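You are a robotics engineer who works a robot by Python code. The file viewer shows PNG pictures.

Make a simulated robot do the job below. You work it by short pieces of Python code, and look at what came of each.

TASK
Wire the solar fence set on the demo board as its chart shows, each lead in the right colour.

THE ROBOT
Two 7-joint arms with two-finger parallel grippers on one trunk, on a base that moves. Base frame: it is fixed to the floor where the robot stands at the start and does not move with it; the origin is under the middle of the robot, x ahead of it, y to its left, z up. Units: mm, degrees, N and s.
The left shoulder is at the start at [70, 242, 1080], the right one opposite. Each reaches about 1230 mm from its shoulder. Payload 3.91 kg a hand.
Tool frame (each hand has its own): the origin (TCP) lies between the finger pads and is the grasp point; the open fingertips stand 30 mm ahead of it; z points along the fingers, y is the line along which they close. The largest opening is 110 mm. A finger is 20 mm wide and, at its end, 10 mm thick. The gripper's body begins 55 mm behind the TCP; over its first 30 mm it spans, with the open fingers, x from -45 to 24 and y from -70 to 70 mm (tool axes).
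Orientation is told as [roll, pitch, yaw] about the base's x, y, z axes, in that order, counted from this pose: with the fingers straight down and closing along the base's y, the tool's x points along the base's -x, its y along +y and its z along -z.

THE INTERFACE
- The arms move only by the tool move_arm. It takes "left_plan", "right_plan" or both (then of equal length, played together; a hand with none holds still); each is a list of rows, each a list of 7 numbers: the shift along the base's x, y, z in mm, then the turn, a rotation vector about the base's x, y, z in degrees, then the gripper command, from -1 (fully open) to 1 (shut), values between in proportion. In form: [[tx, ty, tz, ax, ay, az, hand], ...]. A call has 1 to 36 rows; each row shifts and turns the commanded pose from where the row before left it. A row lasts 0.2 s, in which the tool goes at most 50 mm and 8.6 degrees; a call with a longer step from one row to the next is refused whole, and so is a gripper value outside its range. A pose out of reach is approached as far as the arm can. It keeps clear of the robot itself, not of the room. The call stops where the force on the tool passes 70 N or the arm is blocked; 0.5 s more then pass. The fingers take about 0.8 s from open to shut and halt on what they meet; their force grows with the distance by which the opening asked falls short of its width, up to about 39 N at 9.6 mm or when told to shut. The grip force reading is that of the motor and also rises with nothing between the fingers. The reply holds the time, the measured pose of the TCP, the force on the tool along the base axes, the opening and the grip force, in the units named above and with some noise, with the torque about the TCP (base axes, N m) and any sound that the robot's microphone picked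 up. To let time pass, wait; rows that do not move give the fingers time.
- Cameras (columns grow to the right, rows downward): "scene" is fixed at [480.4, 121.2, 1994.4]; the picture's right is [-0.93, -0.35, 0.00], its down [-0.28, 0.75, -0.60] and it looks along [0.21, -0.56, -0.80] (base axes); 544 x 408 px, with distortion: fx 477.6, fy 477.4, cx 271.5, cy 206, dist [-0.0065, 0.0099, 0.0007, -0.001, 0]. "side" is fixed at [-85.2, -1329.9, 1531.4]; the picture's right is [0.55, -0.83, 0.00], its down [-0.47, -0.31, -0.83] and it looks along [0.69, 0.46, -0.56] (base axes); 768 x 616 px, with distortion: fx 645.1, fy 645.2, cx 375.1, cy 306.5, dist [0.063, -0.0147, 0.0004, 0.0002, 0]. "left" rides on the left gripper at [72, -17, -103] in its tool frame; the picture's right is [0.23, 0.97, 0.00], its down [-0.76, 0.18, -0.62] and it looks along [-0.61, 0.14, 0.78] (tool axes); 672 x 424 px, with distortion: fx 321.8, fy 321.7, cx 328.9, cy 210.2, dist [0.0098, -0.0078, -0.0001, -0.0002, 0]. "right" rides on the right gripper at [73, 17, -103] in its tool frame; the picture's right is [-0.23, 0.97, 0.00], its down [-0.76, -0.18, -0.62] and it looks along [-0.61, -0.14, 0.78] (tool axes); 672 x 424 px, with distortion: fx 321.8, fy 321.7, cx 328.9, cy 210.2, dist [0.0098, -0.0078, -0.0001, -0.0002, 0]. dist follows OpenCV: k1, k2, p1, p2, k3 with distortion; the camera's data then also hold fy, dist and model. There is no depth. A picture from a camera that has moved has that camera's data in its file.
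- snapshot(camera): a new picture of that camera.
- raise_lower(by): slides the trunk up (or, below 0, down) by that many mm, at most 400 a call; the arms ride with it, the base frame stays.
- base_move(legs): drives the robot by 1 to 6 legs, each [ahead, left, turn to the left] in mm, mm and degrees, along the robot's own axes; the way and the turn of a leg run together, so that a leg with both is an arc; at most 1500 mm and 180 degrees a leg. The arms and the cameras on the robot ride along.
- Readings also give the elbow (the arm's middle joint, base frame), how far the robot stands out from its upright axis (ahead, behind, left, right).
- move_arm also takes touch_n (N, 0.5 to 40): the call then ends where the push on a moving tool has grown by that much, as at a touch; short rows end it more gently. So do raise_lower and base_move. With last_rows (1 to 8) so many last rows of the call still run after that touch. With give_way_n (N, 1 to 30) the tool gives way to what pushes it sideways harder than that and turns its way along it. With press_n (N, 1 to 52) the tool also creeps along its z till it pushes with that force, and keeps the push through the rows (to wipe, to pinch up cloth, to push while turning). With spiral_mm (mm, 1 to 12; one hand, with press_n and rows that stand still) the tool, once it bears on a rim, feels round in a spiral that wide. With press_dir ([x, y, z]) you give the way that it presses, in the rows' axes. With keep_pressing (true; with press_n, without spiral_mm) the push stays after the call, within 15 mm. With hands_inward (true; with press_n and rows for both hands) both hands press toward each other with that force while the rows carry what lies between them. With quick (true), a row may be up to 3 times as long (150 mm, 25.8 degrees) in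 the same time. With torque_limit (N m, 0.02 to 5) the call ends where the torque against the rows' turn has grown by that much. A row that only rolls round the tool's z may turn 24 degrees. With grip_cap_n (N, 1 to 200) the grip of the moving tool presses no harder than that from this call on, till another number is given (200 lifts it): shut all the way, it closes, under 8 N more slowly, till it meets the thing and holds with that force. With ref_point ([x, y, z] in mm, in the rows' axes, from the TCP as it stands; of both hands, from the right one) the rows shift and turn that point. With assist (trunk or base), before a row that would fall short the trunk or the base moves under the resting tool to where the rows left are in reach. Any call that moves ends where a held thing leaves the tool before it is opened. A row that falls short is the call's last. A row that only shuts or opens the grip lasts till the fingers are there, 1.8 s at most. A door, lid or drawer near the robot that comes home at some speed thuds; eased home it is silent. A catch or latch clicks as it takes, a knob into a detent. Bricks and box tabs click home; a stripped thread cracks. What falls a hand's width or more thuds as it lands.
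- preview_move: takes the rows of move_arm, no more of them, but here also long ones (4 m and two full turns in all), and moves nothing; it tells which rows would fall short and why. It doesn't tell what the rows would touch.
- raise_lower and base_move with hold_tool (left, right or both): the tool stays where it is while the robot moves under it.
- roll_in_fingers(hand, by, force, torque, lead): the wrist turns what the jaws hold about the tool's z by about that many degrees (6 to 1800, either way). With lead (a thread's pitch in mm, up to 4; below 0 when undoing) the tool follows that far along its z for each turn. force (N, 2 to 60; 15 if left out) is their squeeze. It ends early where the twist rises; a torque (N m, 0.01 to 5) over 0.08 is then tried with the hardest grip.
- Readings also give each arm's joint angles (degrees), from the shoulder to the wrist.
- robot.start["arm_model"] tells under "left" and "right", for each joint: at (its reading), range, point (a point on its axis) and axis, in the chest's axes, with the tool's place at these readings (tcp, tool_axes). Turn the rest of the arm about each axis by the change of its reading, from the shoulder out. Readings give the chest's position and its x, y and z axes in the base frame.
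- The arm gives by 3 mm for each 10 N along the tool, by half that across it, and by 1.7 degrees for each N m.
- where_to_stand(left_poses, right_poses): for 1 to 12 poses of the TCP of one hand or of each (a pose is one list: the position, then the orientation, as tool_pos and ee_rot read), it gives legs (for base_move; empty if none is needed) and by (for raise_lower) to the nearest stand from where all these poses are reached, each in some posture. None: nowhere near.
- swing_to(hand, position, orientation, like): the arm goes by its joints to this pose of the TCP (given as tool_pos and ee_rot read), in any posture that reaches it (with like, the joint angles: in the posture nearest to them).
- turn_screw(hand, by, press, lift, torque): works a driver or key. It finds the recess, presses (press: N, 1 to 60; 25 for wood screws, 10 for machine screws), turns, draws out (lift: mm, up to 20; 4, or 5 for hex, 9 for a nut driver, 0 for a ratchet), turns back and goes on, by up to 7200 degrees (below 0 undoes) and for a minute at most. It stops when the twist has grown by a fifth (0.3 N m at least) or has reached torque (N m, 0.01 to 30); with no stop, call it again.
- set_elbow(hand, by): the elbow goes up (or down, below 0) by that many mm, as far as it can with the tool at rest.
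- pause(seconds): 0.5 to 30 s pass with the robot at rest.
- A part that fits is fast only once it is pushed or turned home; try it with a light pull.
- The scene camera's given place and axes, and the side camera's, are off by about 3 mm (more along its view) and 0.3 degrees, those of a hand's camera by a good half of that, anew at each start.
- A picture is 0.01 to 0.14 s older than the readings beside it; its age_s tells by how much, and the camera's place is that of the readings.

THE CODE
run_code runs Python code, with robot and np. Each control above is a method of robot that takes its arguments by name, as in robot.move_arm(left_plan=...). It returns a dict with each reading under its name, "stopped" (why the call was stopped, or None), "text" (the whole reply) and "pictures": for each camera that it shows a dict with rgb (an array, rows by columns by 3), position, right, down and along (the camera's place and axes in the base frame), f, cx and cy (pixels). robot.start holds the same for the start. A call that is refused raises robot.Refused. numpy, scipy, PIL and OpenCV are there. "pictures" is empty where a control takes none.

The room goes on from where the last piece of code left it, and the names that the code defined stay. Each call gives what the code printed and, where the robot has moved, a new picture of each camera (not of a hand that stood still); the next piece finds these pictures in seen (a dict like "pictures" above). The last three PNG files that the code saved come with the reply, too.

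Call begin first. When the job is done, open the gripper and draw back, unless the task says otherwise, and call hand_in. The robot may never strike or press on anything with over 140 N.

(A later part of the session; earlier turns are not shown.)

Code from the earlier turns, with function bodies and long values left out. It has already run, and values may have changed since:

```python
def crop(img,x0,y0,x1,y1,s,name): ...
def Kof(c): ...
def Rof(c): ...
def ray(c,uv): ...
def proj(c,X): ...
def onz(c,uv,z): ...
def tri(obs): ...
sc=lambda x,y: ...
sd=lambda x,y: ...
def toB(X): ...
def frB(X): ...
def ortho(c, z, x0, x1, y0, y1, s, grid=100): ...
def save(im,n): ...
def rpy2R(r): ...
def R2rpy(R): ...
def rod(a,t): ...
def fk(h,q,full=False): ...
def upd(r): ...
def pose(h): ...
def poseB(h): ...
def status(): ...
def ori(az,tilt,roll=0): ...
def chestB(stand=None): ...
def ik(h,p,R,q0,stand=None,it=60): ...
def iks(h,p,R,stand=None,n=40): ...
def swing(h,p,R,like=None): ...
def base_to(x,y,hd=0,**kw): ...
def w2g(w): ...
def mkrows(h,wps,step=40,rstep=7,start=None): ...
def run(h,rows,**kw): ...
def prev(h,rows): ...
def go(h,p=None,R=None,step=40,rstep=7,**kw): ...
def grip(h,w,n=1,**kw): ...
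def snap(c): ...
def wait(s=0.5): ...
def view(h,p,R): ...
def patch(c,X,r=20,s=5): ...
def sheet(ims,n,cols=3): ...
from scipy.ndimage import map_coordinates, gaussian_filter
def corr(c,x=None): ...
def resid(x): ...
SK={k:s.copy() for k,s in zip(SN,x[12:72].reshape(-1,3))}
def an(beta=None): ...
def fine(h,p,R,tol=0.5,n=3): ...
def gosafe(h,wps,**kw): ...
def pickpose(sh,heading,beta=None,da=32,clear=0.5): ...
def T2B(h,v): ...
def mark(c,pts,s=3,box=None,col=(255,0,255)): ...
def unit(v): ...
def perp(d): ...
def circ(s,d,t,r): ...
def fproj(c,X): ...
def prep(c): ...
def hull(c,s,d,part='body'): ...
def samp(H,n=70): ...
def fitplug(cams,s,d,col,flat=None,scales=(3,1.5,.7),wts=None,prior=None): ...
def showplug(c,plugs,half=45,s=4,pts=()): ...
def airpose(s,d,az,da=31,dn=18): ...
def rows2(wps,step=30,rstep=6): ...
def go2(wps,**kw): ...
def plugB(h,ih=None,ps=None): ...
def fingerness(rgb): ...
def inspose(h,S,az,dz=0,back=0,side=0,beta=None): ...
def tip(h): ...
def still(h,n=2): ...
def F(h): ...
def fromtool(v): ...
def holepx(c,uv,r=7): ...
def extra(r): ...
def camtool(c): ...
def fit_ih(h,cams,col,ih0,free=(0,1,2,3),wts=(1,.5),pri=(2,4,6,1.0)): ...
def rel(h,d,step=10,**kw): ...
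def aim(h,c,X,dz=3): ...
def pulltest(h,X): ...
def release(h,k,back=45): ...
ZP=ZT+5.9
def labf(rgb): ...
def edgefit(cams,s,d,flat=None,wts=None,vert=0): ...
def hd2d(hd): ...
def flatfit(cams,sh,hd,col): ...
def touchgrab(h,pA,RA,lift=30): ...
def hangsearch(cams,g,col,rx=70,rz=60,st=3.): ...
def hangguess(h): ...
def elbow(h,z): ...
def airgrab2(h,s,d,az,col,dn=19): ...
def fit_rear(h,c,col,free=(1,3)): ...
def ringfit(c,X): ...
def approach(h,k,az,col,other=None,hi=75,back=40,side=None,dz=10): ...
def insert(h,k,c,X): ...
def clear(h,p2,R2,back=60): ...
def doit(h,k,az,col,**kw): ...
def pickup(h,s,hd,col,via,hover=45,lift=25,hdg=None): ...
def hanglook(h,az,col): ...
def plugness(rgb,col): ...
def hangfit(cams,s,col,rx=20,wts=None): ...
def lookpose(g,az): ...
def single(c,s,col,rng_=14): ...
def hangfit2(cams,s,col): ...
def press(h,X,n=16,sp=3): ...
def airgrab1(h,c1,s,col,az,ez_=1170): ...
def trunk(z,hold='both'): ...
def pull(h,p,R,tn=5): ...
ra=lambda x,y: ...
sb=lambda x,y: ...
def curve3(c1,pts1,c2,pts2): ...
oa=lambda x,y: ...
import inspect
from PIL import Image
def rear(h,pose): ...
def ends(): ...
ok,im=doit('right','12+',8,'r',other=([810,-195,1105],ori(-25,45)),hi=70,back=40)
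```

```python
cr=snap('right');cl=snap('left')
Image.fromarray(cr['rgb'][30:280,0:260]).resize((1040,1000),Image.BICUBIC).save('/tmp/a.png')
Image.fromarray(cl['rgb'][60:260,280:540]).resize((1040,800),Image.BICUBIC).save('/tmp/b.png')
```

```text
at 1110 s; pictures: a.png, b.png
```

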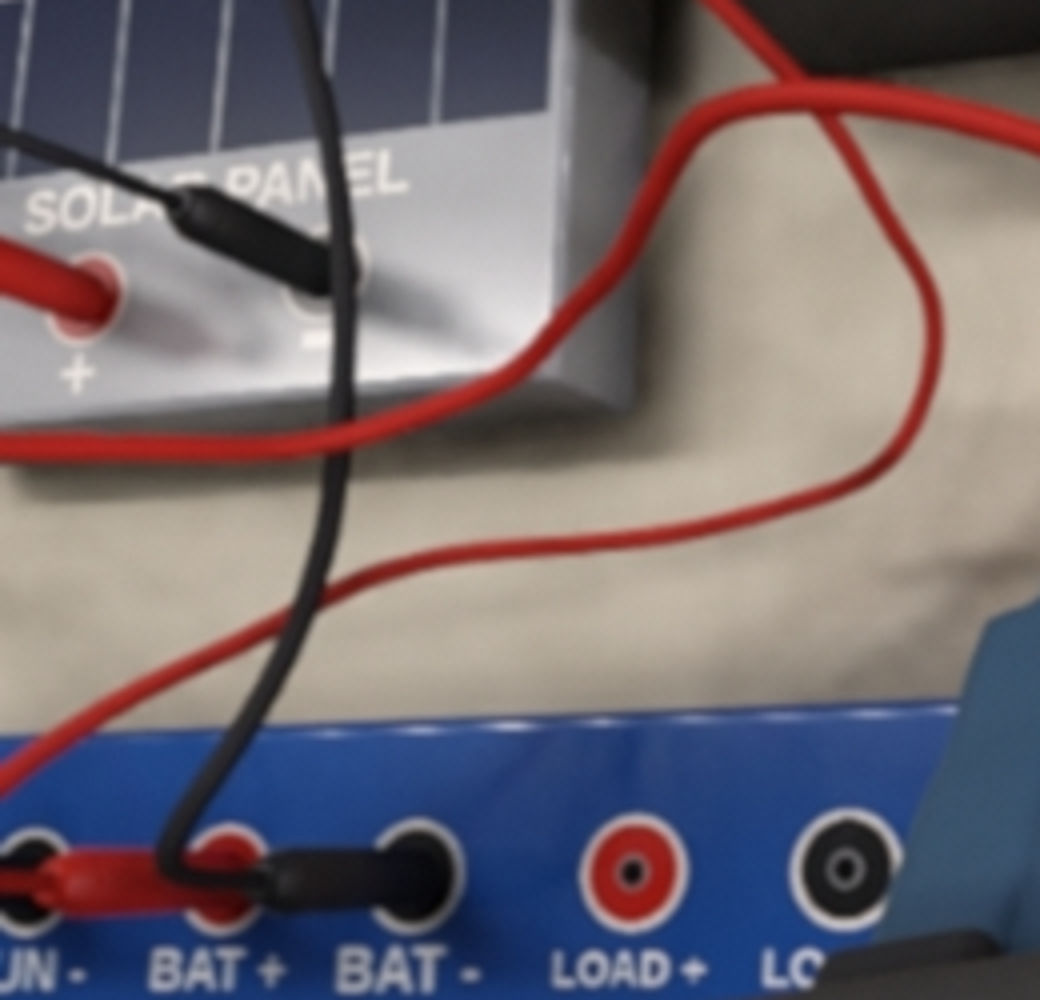

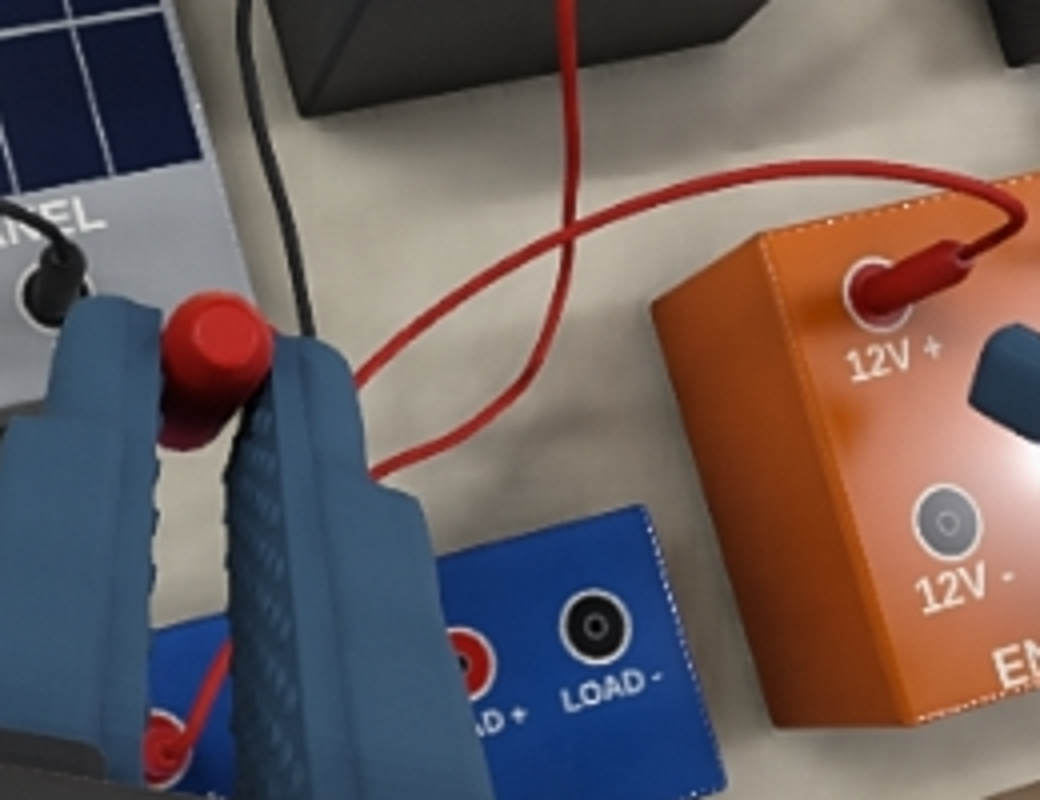

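```python
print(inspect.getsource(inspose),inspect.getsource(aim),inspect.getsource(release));print({k:np.round(v) for k,v in SK.items()})
clear('right',[740,-560,1130],ori(35,40))
go2([{'left':([860,-300,1085],ori(-20,45))}],step=12,rstep=3);wait(1.);status()
```

```text
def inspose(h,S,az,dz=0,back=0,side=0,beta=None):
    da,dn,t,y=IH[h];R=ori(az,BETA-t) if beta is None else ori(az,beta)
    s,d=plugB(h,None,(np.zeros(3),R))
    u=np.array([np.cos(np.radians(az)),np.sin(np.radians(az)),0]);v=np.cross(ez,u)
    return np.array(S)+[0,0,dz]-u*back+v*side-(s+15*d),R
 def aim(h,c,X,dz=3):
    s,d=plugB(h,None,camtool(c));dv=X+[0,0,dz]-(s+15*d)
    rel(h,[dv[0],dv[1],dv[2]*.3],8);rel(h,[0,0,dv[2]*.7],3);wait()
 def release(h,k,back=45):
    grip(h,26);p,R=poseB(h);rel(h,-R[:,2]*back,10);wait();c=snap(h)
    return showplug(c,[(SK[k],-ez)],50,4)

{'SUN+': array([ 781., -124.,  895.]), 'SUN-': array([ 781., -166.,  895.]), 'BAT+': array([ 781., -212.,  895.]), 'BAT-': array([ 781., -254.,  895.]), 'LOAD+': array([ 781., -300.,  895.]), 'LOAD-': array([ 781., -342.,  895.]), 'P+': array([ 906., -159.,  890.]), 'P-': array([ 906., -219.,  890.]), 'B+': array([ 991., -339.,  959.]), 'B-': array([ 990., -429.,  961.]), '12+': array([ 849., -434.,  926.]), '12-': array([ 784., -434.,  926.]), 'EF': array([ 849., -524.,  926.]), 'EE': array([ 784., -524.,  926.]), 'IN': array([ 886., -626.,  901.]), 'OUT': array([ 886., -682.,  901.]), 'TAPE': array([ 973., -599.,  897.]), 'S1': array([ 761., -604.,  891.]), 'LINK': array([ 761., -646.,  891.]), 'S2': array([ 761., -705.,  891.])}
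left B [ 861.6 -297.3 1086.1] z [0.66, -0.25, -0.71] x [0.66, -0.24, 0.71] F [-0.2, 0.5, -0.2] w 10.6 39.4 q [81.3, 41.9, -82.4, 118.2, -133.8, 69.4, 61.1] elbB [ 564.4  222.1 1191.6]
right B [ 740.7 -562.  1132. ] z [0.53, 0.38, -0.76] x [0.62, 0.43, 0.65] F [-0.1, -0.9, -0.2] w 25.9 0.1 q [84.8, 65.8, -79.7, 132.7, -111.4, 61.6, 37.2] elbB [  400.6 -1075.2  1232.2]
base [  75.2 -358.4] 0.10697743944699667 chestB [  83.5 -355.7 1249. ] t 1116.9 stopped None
at 1117 s; pictures: scene, right, left, side
```

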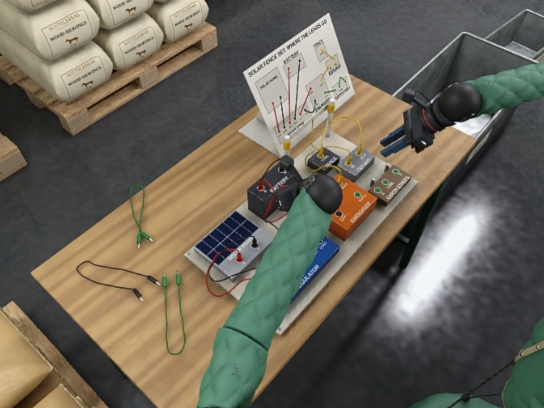

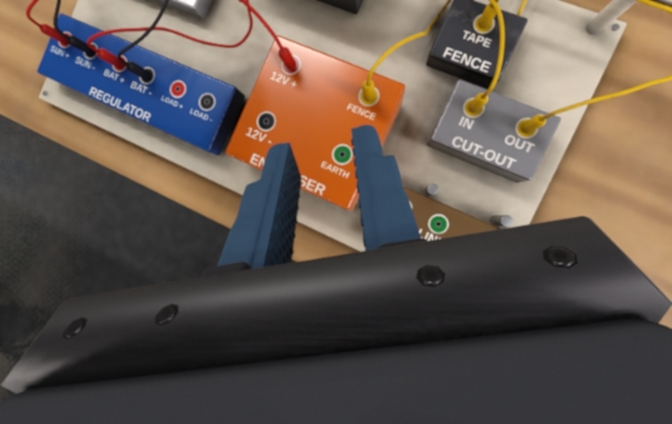

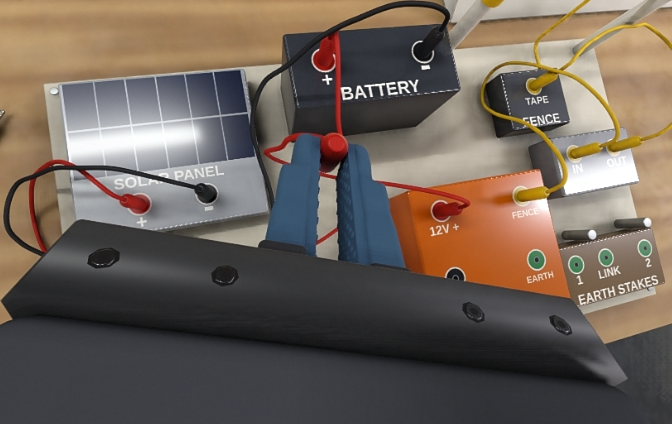

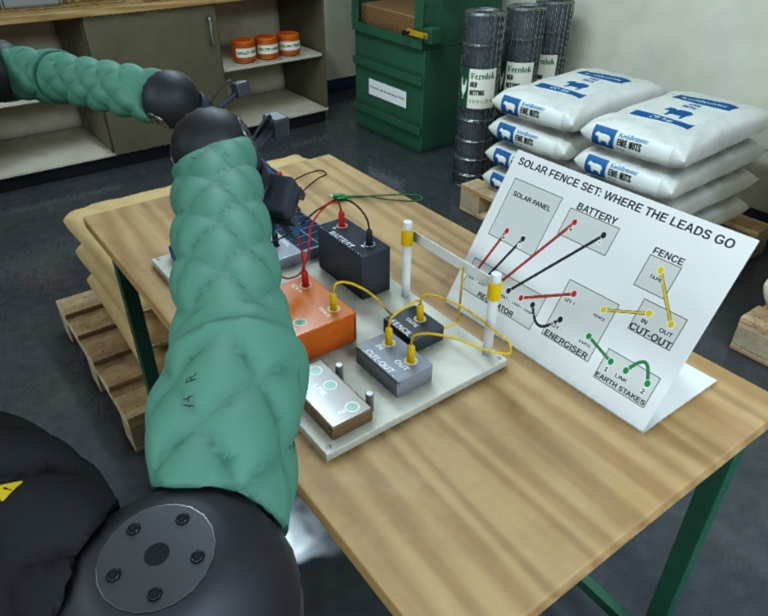

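```python
go2([{'right':([760,-520,1090],ori(45,45)),'left':([840,-305,1050],ori(-15,45))}],step=15,rstep=3)
o=approach('left','LOAD+',-12,'r',hi=70,back=35);c,X,good=o;print(good)
sheet([showplug(c,[plugB('left',None,camtool(c))],90,4,[X])],'/tmp/a.png',1);status()
```

```text
ring [0.4 0.5 0. ] 0.05 36 9.09 ih [33.  23.   0.  -0.3] was [33.  23.   0.  -0.3] elb [ 541.1  232.  1105.5] [  426.3 -1056.8  1206.8]
True
left B [ 723.3 -300.3  955.8] z [0.69, -0.15, -0.71] x [0.69, -0.15, 0.71] F [0.4, 1.3, -0.3] w 10.6 38.5 q [70.7, 42.4, -89.7, 132.0, -154.0, 81.0, 80.7] elbB [ 541.1  232.  1105.5]
right B [ 760.3 -517.4 1091.1] z [0.5, 0.5, -0.71] x [0.5, 0.5, 0.71] F [-0.4, -0.1, 0.2] w 25.9 0.1 q [81.0, 62.2, -81.8, 129.6, -113.4, 51.9, 28.7] elbB [  426.3 -1056.8  1206.8]
base [  75.2 -358.4] 0.10697743944699667 chestB [  82.6 -355.8 1246.3] t 1121.9 stopped None
at 1122 s; pictures: scene, right, left, side, a.png
```

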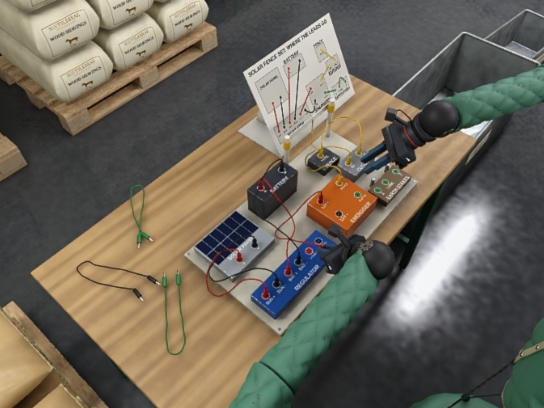

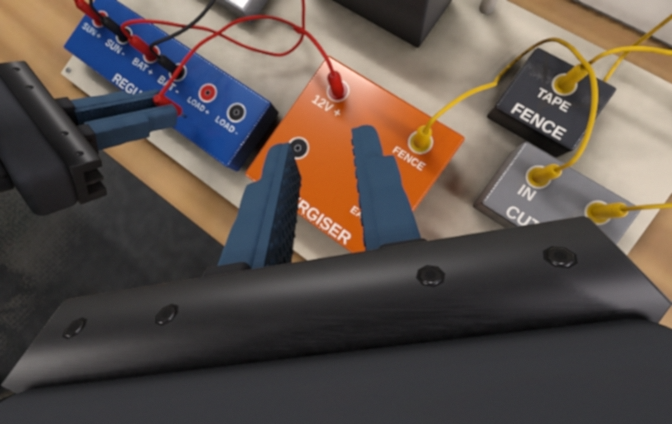

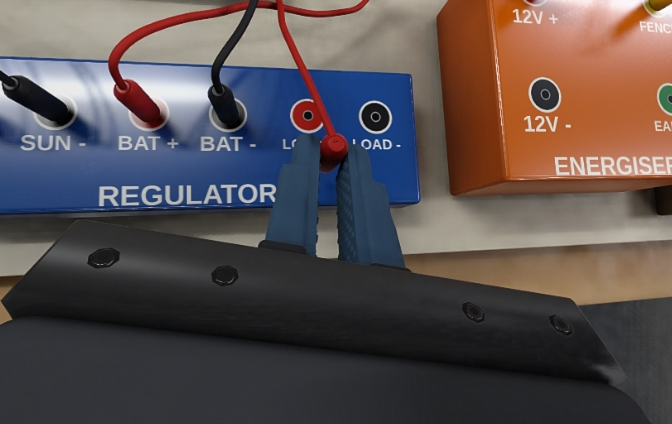

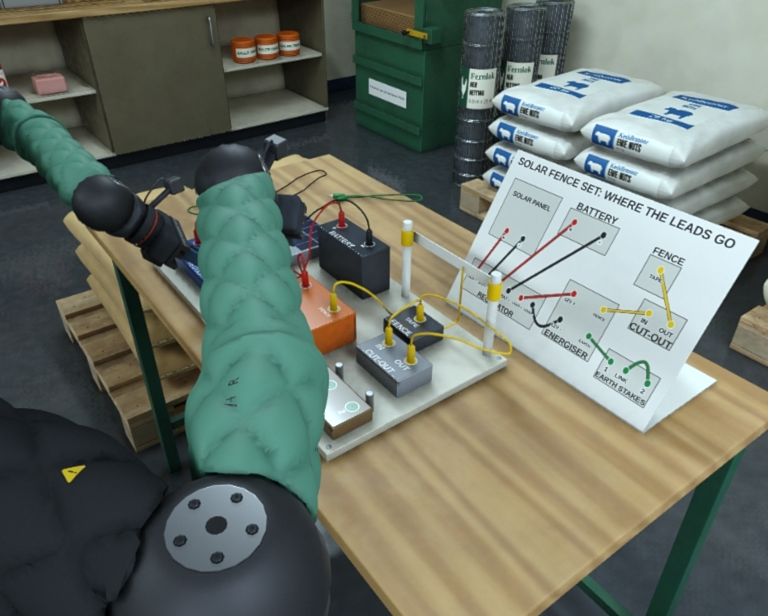

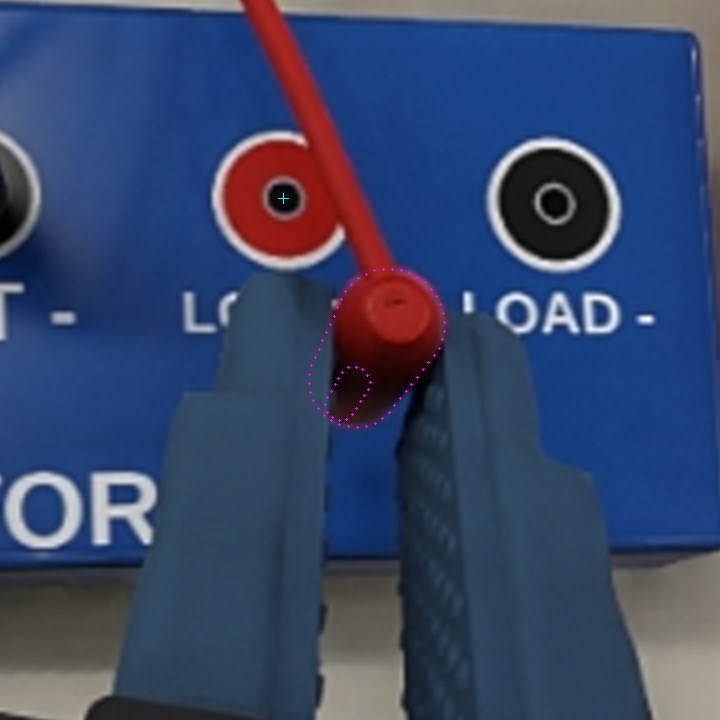

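```python
ok,im=insert('left','LOAD+',c,X);sheet(im,'/tmp/a.png',3);status()
```

```text
STOP left stopped in row 5 (left hand): it sank and bears again, or is held from two sides; the commanded pose is now the measured one
["left joints allow a turn about the tool's z of: [300.0, -120.0]", 'the left tool went since the first touch: [-0.6, 0.3, -6.6]', 'heard: snap']
tip [  0.2   0.4 -15.3] [  1.    0.1 -14.6] F [0.3 0.2 2.3] w 10.6
pull held True rise 0.0 F [-1.3 -0.2  0.7] after 0.1 []
LOAD+ IN
left B [ 725.4 -288.9  958. ] z [0.71, -0.16, -0.68] x [0.67, -0.15, 0.73] F [-0.9, 0.1, 0.1] w 25.6 0.0 q [68.9, 44.2, -88.2, 132.6, -156.2, 79.6, 79.4] elbB [ 529.4  242.6 1101.4]
right B [ 760.7 -517.3 1090. ] z [0.5, 0.5, -0.71] x [0.5, 0.5, 0.71] F [-0.5, 1.1, -0.2] w 25.9 0.1 q [81.0, 62.2, -81.8, 129.6, -113.4, 51.8, 28.7] elbB [  428.  -1055.9  1207.4]
base [  75.2 -358.4] 0.10697743944699667 chestB [  82.5 -355.7 1246.4] t 1136.0 stopped None
at 1136 s; pictures: scene, left, side, a.png
```

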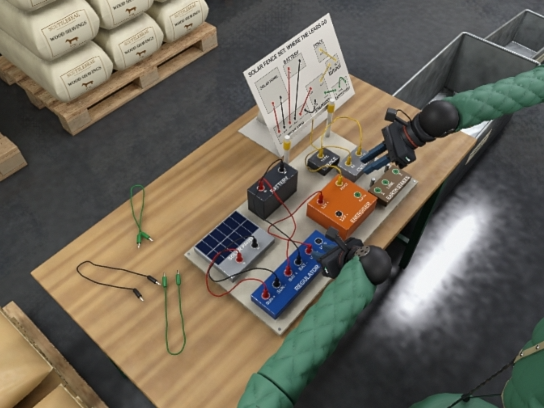

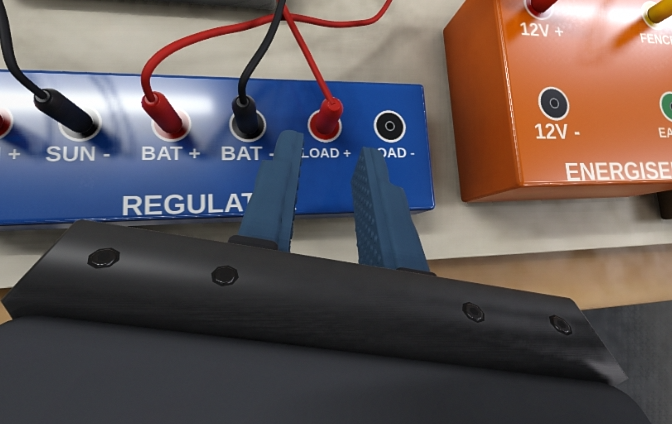

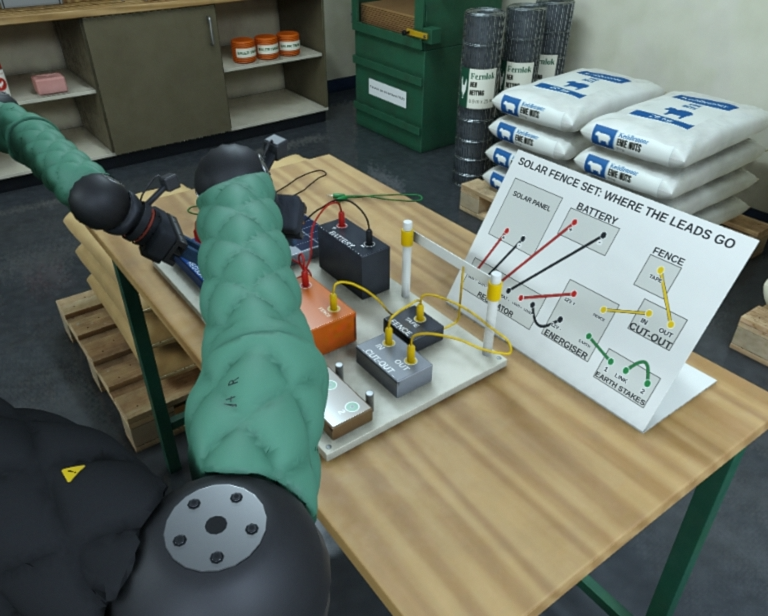

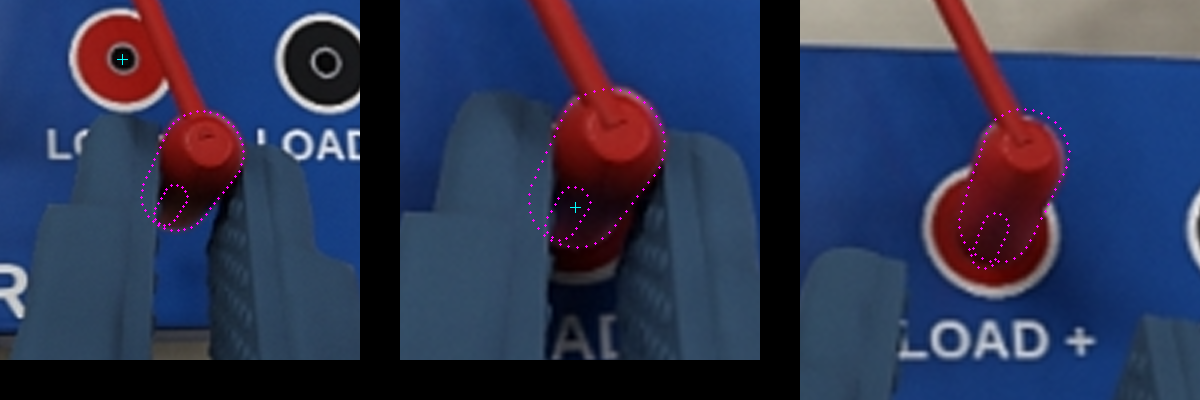

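```python
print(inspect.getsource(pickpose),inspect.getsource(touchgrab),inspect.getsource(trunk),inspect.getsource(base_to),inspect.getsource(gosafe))
clear('left',[720,-200,1130],ori(-10,30))
go2([{'left':([740,-150,1170],ori(-5,20)),'right':([720,-520,1170],ori(25,30))}],step=25,rstep=5)
trunk(1330);status()
base_to(200,-100);status()
```

```text
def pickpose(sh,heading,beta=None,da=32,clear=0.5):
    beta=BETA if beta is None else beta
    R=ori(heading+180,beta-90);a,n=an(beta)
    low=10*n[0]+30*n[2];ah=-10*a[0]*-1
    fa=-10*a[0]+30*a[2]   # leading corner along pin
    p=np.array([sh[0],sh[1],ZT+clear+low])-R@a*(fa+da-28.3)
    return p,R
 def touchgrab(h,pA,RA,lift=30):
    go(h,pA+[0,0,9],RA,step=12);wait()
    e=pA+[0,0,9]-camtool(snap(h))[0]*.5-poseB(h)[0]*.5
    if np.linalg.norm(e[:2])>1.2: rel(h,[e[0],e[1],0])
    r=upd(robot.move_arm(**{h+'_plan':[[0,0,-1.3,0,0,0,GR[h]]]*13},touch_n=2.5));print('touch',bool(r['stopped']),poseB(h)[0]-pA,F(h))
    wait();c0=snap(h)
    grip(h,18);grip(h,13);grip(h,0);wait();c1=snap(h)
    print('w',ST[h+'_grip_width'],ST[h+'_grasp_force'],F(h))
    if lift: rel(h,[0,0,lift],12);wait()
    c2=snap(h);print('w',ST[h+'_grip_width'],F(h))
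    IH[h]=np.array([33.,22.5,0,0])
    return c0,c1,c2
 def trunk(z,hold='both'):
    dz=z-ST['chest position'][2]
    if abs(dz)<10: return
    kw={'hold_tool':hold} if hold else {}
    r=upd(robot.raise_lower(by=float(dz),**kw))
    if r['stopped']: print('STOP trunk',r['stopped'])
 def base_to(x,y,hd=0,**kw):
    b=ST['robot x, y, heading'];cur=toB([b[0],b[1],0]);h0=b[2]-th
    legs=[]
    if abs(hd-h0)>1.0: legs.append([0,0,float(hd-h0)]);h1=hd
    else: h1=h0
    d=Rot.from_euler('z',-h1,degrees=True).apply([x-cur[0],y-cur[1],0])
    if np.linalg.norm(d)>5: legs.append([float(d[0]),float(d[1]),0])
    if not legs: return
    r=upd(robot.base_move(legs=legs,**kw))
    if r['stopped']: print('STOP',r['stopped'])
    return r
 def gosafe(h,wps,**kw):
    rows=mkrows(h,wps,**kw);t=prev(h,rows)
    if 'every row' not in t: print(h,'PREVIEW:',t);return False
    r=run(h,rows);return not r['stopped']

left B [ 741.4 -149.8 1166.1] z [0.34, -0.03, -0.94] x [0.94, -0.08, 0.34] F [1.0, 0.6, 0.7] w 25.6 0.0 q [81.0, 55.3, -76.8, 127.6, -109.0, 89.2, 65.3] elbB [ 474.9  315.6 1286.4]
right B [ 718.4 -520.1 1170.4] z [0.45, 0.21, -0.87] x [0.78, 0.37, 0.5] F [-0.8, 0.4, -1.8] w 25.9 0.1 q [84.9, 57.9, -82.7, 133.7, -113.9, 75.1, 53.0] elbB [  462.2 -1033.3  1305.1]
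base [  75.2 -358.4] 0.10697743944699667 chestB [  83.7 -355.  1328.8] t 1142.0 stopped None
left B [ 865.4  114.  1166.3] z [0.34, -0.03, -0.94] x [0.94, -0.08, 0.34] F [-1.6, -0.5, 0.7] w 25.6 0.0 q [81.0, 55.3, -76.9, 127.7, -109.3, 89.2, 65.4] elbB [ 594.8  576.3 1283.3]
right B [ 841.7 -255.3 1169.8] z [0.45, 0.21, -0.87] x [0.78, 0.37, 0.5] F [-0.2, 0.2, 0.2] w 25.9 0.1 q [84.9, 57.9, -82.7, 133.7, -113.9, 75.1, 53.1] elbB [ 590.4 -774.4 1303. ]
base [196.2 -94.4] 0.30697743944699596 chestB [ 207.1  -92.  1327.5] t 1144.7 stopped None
at 1145 s; pictures: scene, right, left, side
```

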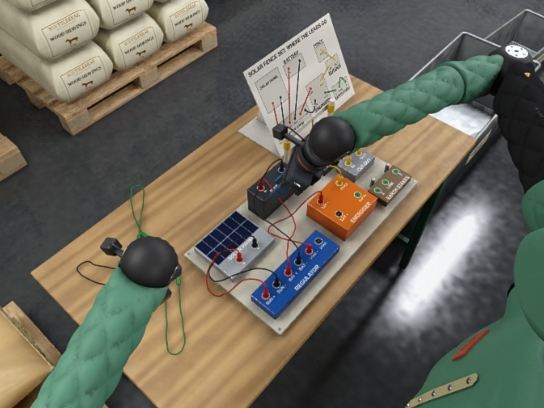

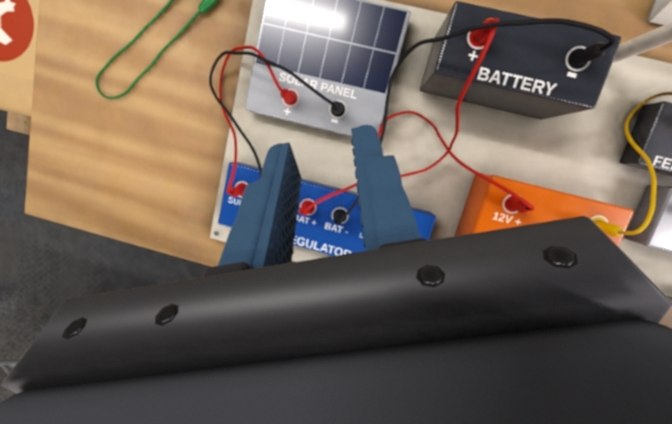

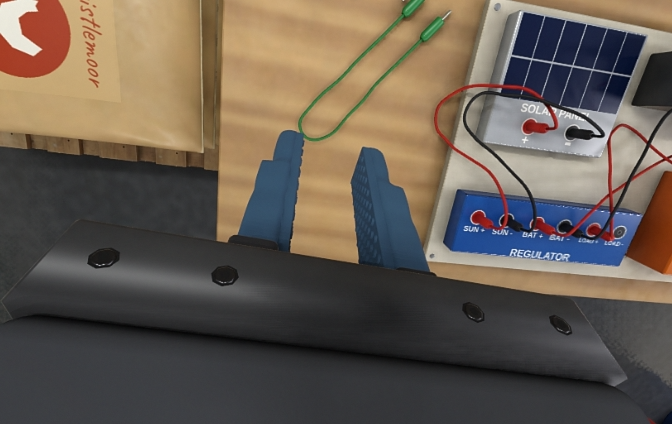

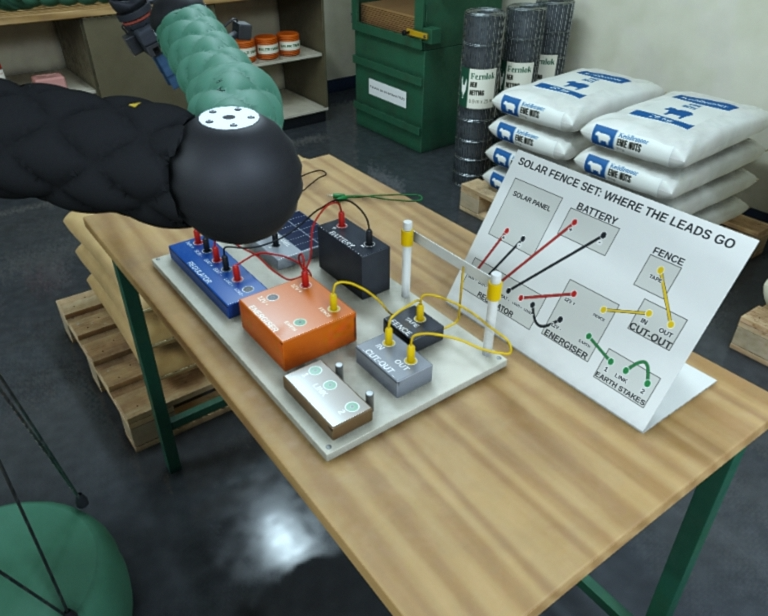

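```python
gosafe('left',[([960,50,1080],ori(0,35))],step=25);wait(.8);c=snap('left');cK=c
im=ortho(corr(c),856,940,1340,-160,200,2.5,50);save(im,'/tmp/a.png')
for sh,hd in(([1038,80],173),([1040,23],-173)): print(flatfit([c],sh,hd,'k'))
for sh,hd in(([1035,0],-35),([1013,-29],-35)): print(flatfit([c],sh,hd,'g'))
```

```text
(array([1041.3,   82.1,  855.9]), 172.22425929197752, np.float64(0.5821880102157593))
(array([1043.4,   26.1,  855.9]), -172.95554050787823, np.float64(0.6349201202392578))
(array([1036.8,    2.1,  855.9]), -38.43607253776294, np.float64(0.6282082796096802))
(array([1014.6,  -31. ,  855.9]), -30.05998486475361, np.float64(-0.0))
at 1148 s; pictures: scene, left, side, a.png
```

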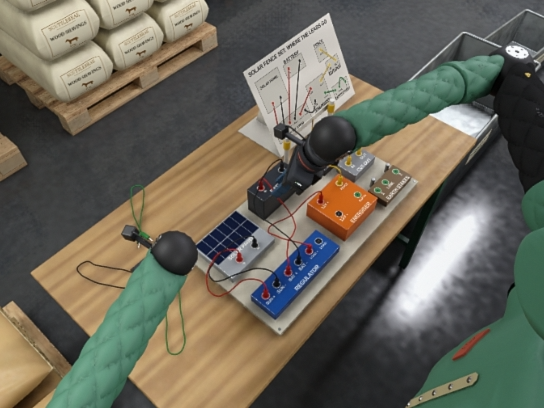

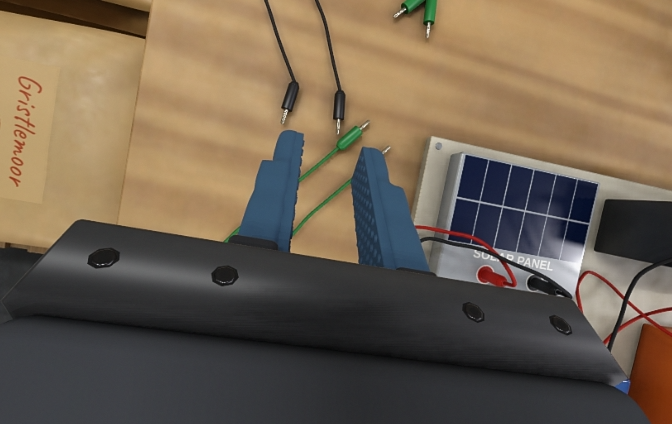

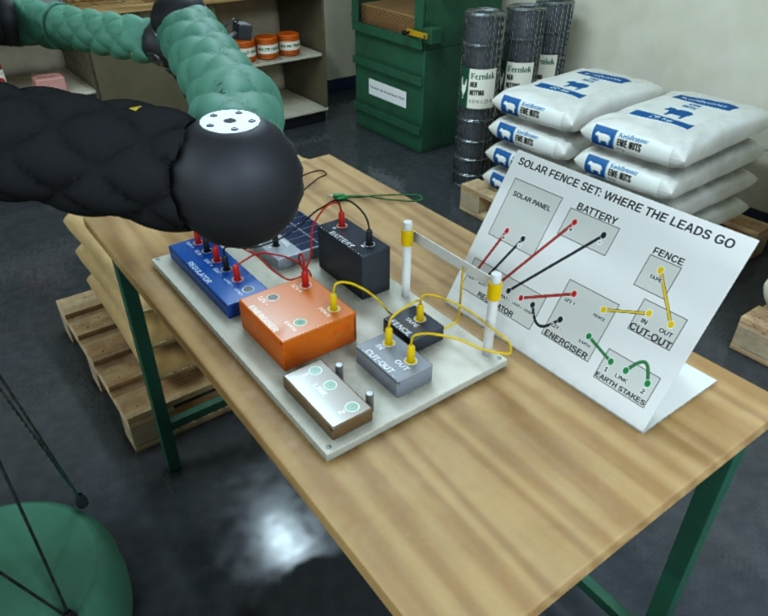

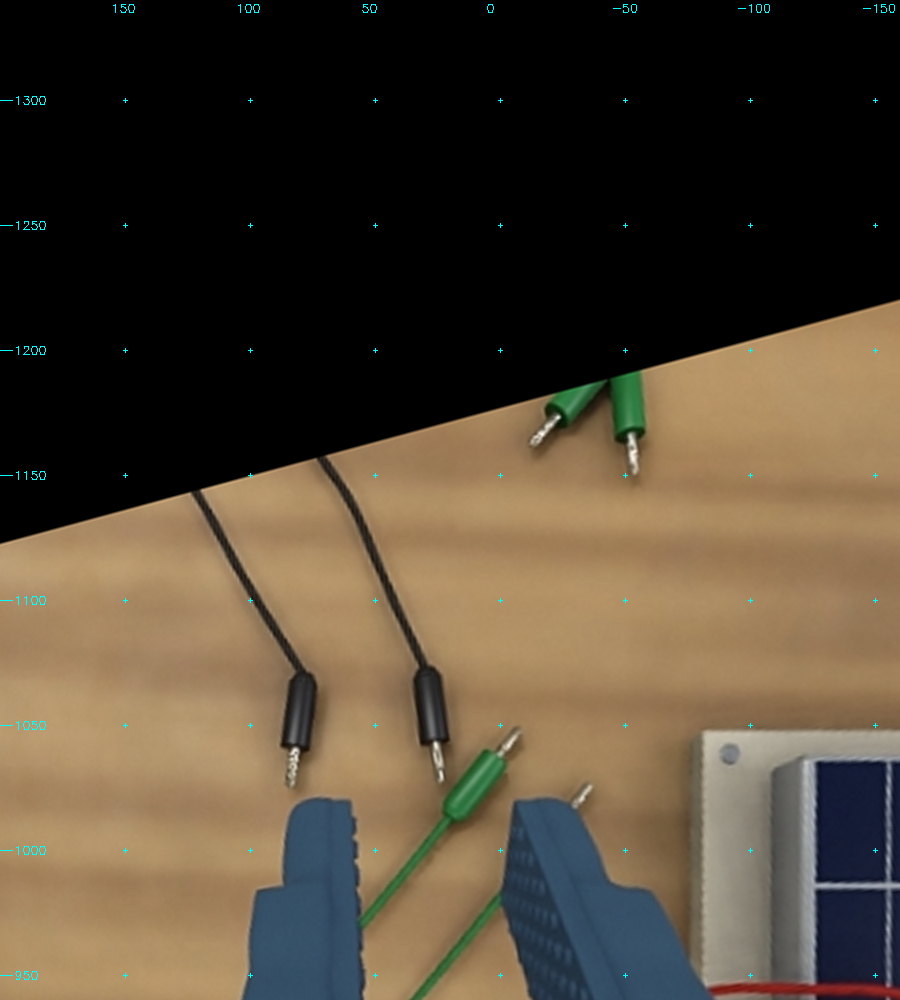

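```python
gosafe('left',[([930,30,1080],ori(5,10))],step=25)
base_to(280,-80);status()
s,hd=np.array([1043.4,26.1,ZP]),-173.0
pA,RA=pickpose(s,hd,da=33.5);print(pA)
via=[([1050,30,1040],ori(7,-5)),(pA+[0,0,110],ori(hd+180,-25))]
print(prev('left',mkrows('left',via+[(pA,RA)])))
```

```text
left B [1016.5   43.7 1078.7] z [0.17, 0.02, -0.98] x [0.98, 0.08, 0.18] F [0.5, -0.7, -0.4] w 25.6 0.1 q [76.3, 41.1, -79.4, 112.9, -109.3, 92.9, 73.9] elbB [ 767.7  494.4 1233.3]
right B [ 926.8 -242.8 1169.5] z [0.45, 0.21, -0.87] x [0.78, 0.37, 0.5] F [0.2, -0.5, 0.7] w 25.9 0.1 q [85.0, 57.9, -82.7, 133.7, -113.8, 75.2, 53.1] elbB [ 672.  -755.6 1302.9]
base [283.1 -80.8] 0.5069774394469952 chestB [ 293.6  -80.  1326.9] t 1151.5 stopped None
[1076.6   30.2  878.8]
every row is in reach
at 1152 s; pictures: scene, right, left, side
```

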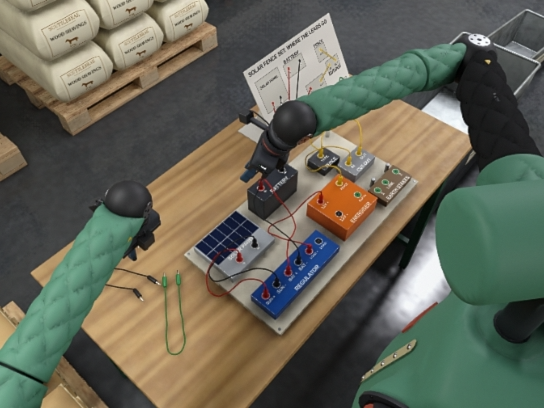

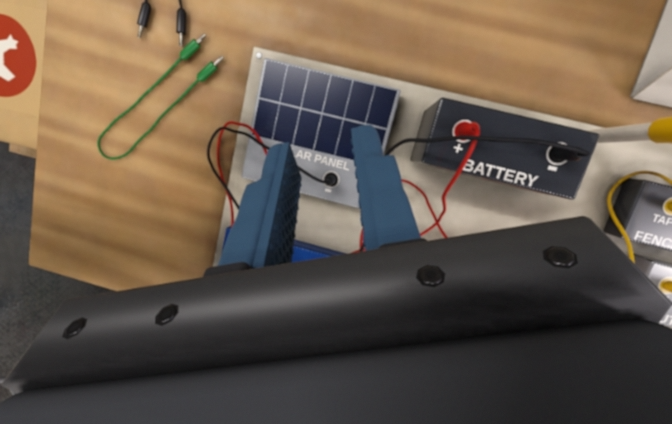

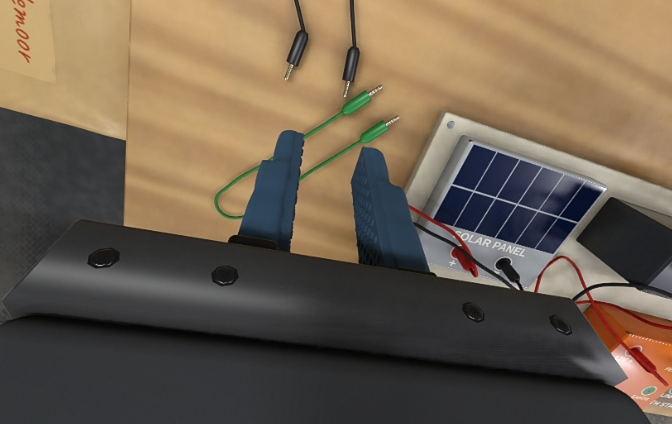

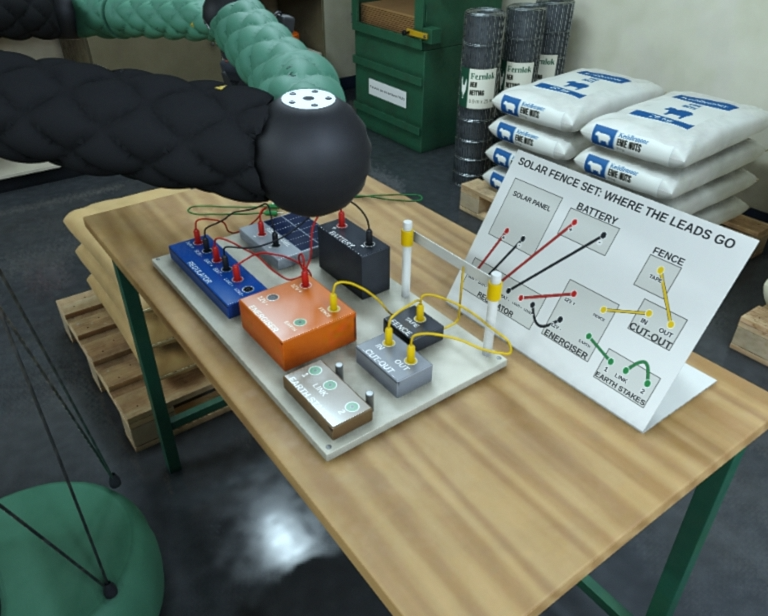

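```python
c=snap('left');s1,hd1,q=flatfit([c],s,hd,'k');print(s1,hd1,q)
s=(s+s1)/2
im=pickup('left',s,hd,'k',via);sheet(im,'/tmp/a.png',3);status()
```

```text
[1042.5   25.3  855.9] -172.8296456340721 0.6228594183921814
refit [3.1 2.1 0. ] -0.0 0.15
touch True [-0.2 -0.1 -0.4] [0.3 0.1 0.5]
w 10.5 36.3 [ 0.3 -0.1 -0.9]
w 10.5 [ 0.2  0.3 -0.8]
[33.  23.8  0.   0. ]
left B [1079.2   30.7  902.8] z [-0.7, -0.09, -0.7] x [0.7, 0.09, -0.71] F [0.3, 0.2, -0.8] w 10.5 35.9 q [72.1, 24.6, -90.8, 67.4, -67.6, 105.0, 51.4] elbB [ 827.2  362.8 1171.9]
right B [ 925.6 -243.8 1170.1] z [0.45, 0.22, -0.87] x [0.78, 0.37, 0.5] F [-0.7, -0.1, -0.1] w 25.9 0.0 q [85.0, 57.9, -82.7, 133.9, -113.9, 75.3, 53.3] elbB [ 668.2 -757.2 1307.8]
base [282.9 -80.8] 0.5069774394469952 chestB [ 293.   -81.6 1327.9] t 1166.2 stopped None
at 1166 s; pictures: scene, left, side, a.png
```

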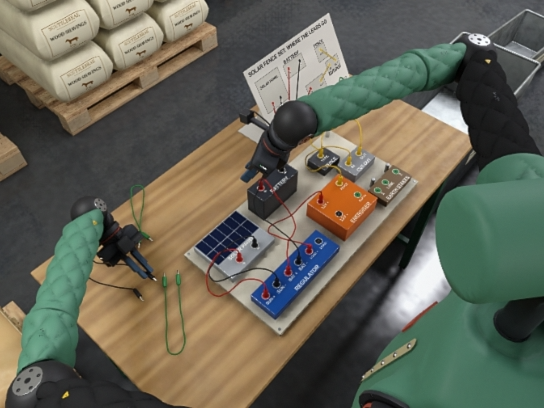

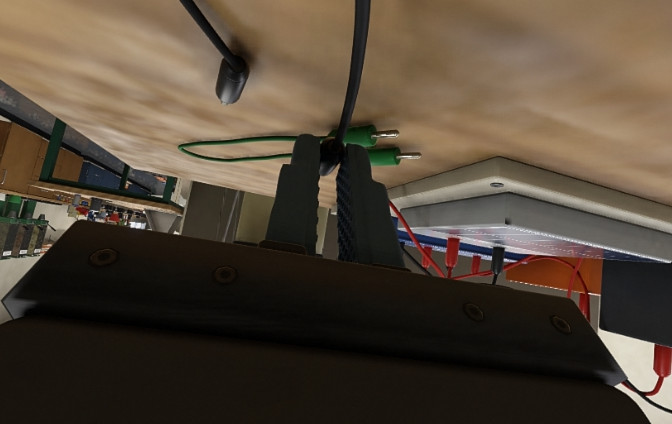

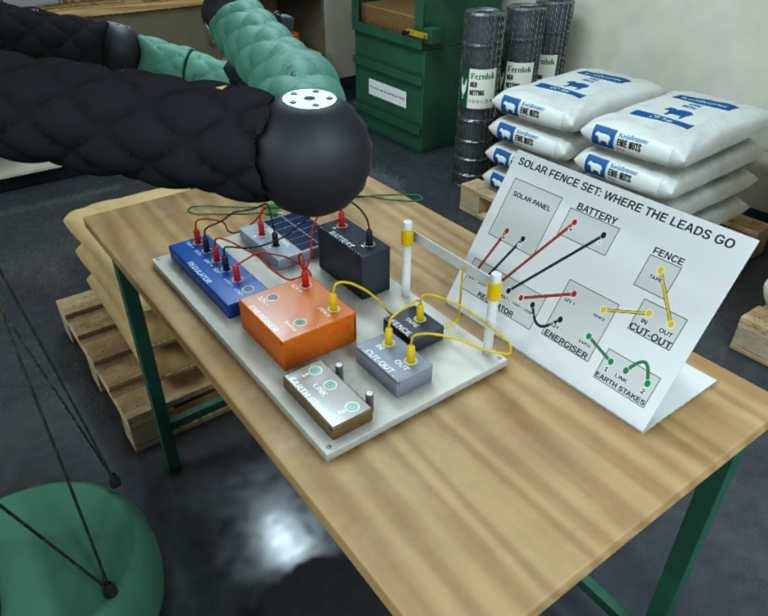

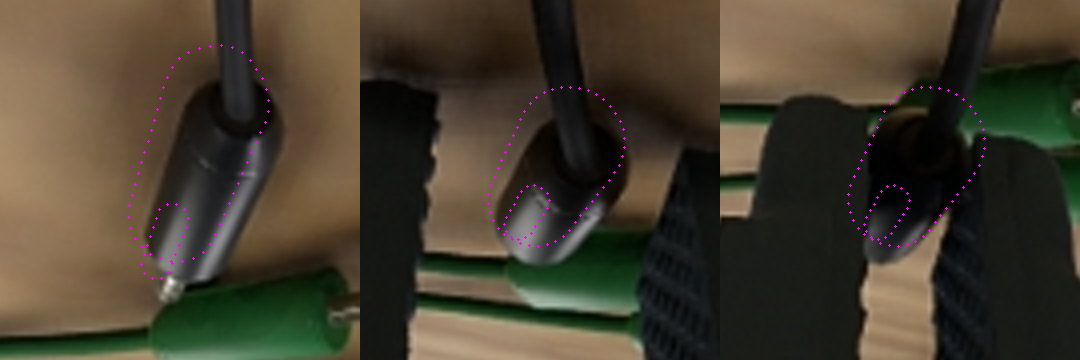

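```python
gosafe('left',[([1080,70,1020],ori(5,-25)),([1040,90,1200],ori(0,0)),([980,110,1420],ori(-20,5))],step=18,rstep=4)
wait(1.);c=snap('left');ih=fit_rear('left',c,'k');print(ih)
sheet([showplug(c,[plugB('left',ih,camtool(c))],45,8)],'/tmp/a.png',1);status()
```

```text
[33.  21.2  0.  -0.6]
left B [ 977.1  113.3 1418.1] z [0.08, -0.03, -1.0] x [0.94, -0.34, 0.09] F [-0.7, -0.4, -0.7] w 10.5 36.1 q [107.1, 46.9, -79.2, 109.0, -74.6, 103.7, 44.8] elbB [ 719.   537.  1449.6]
right B [ 925.4 -243.2 1170.3] z [0.45, 0.21, -0.87] x [0.78, 0.37, 0.5] F [0.2, 0.6, -0.2] w 25.9 0.0 q [85.1, 57.9, -82.6, 133.8, -113.8, 75.2, 53.1] elbB [ 675.4 -758.8 1303.8]
base [282.9 -80.8] 0.5069774394469952 chestB [ 290.6  -79.9 1326.3] t 1174.2 stopped None
at 1175 s; pictures: scene, left, side, a.png
```

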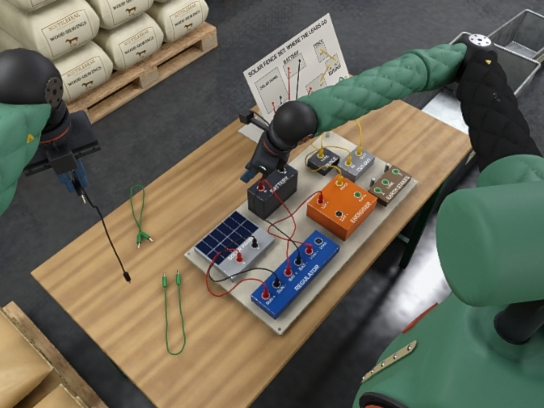

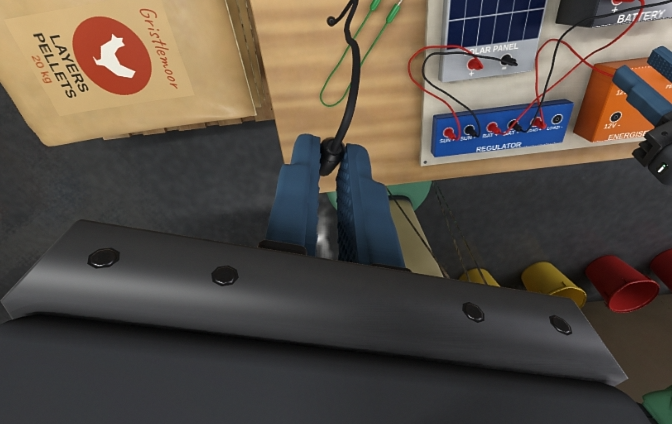

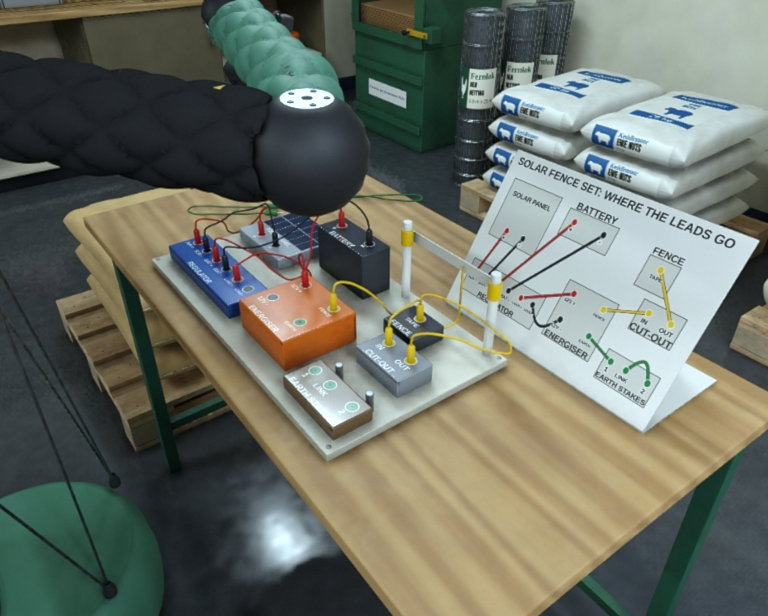

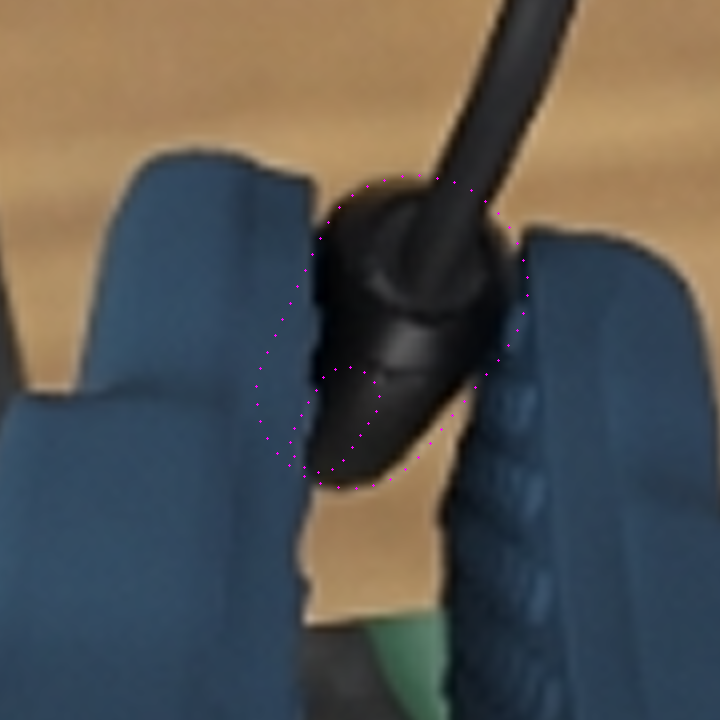

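```python
def fit_da(h,c,col,das=np.arange(29,43,.5),dns=None,ts=(0,)):
    cc=prep(c);ps=camtool(c);L=gaussian_filter(labf(c['rgb']),(.6,.6,0));m=gaussian_filter(plugness(c['rgb'],col),1.2);out=[]
    M=lambda im,q:map_coordinates(im,q.T[::-1],order=1,mode='nearest')
    for da in das:
      for t in ts:
        for dn in dns:
            for y in(-.9,-.6,-.3,0,.3):
                v=np.array([da,dn,t,y]);s,d=plugB(h,v,ps);pt,nr=samp(hull(cc,s,d),100)
                k=(nr[:,0]>-0.55);pt,nr=pt[k],nr[k];a=pt-nr*.8;b=pt+nr*.8
                df=np.sqrt(sum((M(L[...,j],a)-M(L[...,j],b))**2 for j in range(3)))
                out.append((np.sqrt(df).mean()+3*(M(m,pt-nr*2.5)-M(m,pt+nr*2.5)).mean(),v))
    out.sort(key=lambda z:-z[0]);return out
o=fit_da('left',c,'k',dns=np.arange(20,25,.5));print([(round(float(a),2),b) for a,b in o[:6]])
ihb=o[0][1]
im1=showplug(c,[plugB('left',ihb,camtool(c))],45,8)
base_to(100,-200);gosafe('left',[([790,60,1425],ori(-40,5))],step=12);status()
sheet([im1],'/tmp/a.png',1)
```

```text
[(6.14, array([36.5, 22. ,  0. , -0.9])), (6.13, array([36. , 22. ,  0. , -0.9])), (6.12, array([38. , 22.5,  0. , -0.6])), (6.11, array([37.5, 22.5,  0. , -0.6])), (6.08, array([37. , 22. ,  0. , -0.9])), (6.08, array([38.5, 22.5,  0. , -0.6]))]
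left B [ 790.6   60.4 1426.3] z [0.07, -0.05, -1.0] x [0.77, -0.64, 0.09] F [0.0, 0.2, -1.0] w 10.5 36.3 q [106.9, 52.1, -78.6, 107.6, -74.0, 105.0, 18.7] elbB [ 494.2  453.2 1443.6]
right B [ 734. -358. 1170.] z [0.45, 0.21, -0.87] x [0.78, 0.37, 0.5] F [0.9, -0.1, -0.7] w 25.9 0.0 q [85.0, 57.9, -82.7, 133.7, -113.9, 75.1, 53.1] elbB [ 483.3 -875.  1304.5]
base [  87.  -196.3] 0.6069774394469967 chestB [  98.9 -197.2 1327.6] t 1180.5 stopped None
at 1181 s; pictures: scene, right, left, side, a.png
```

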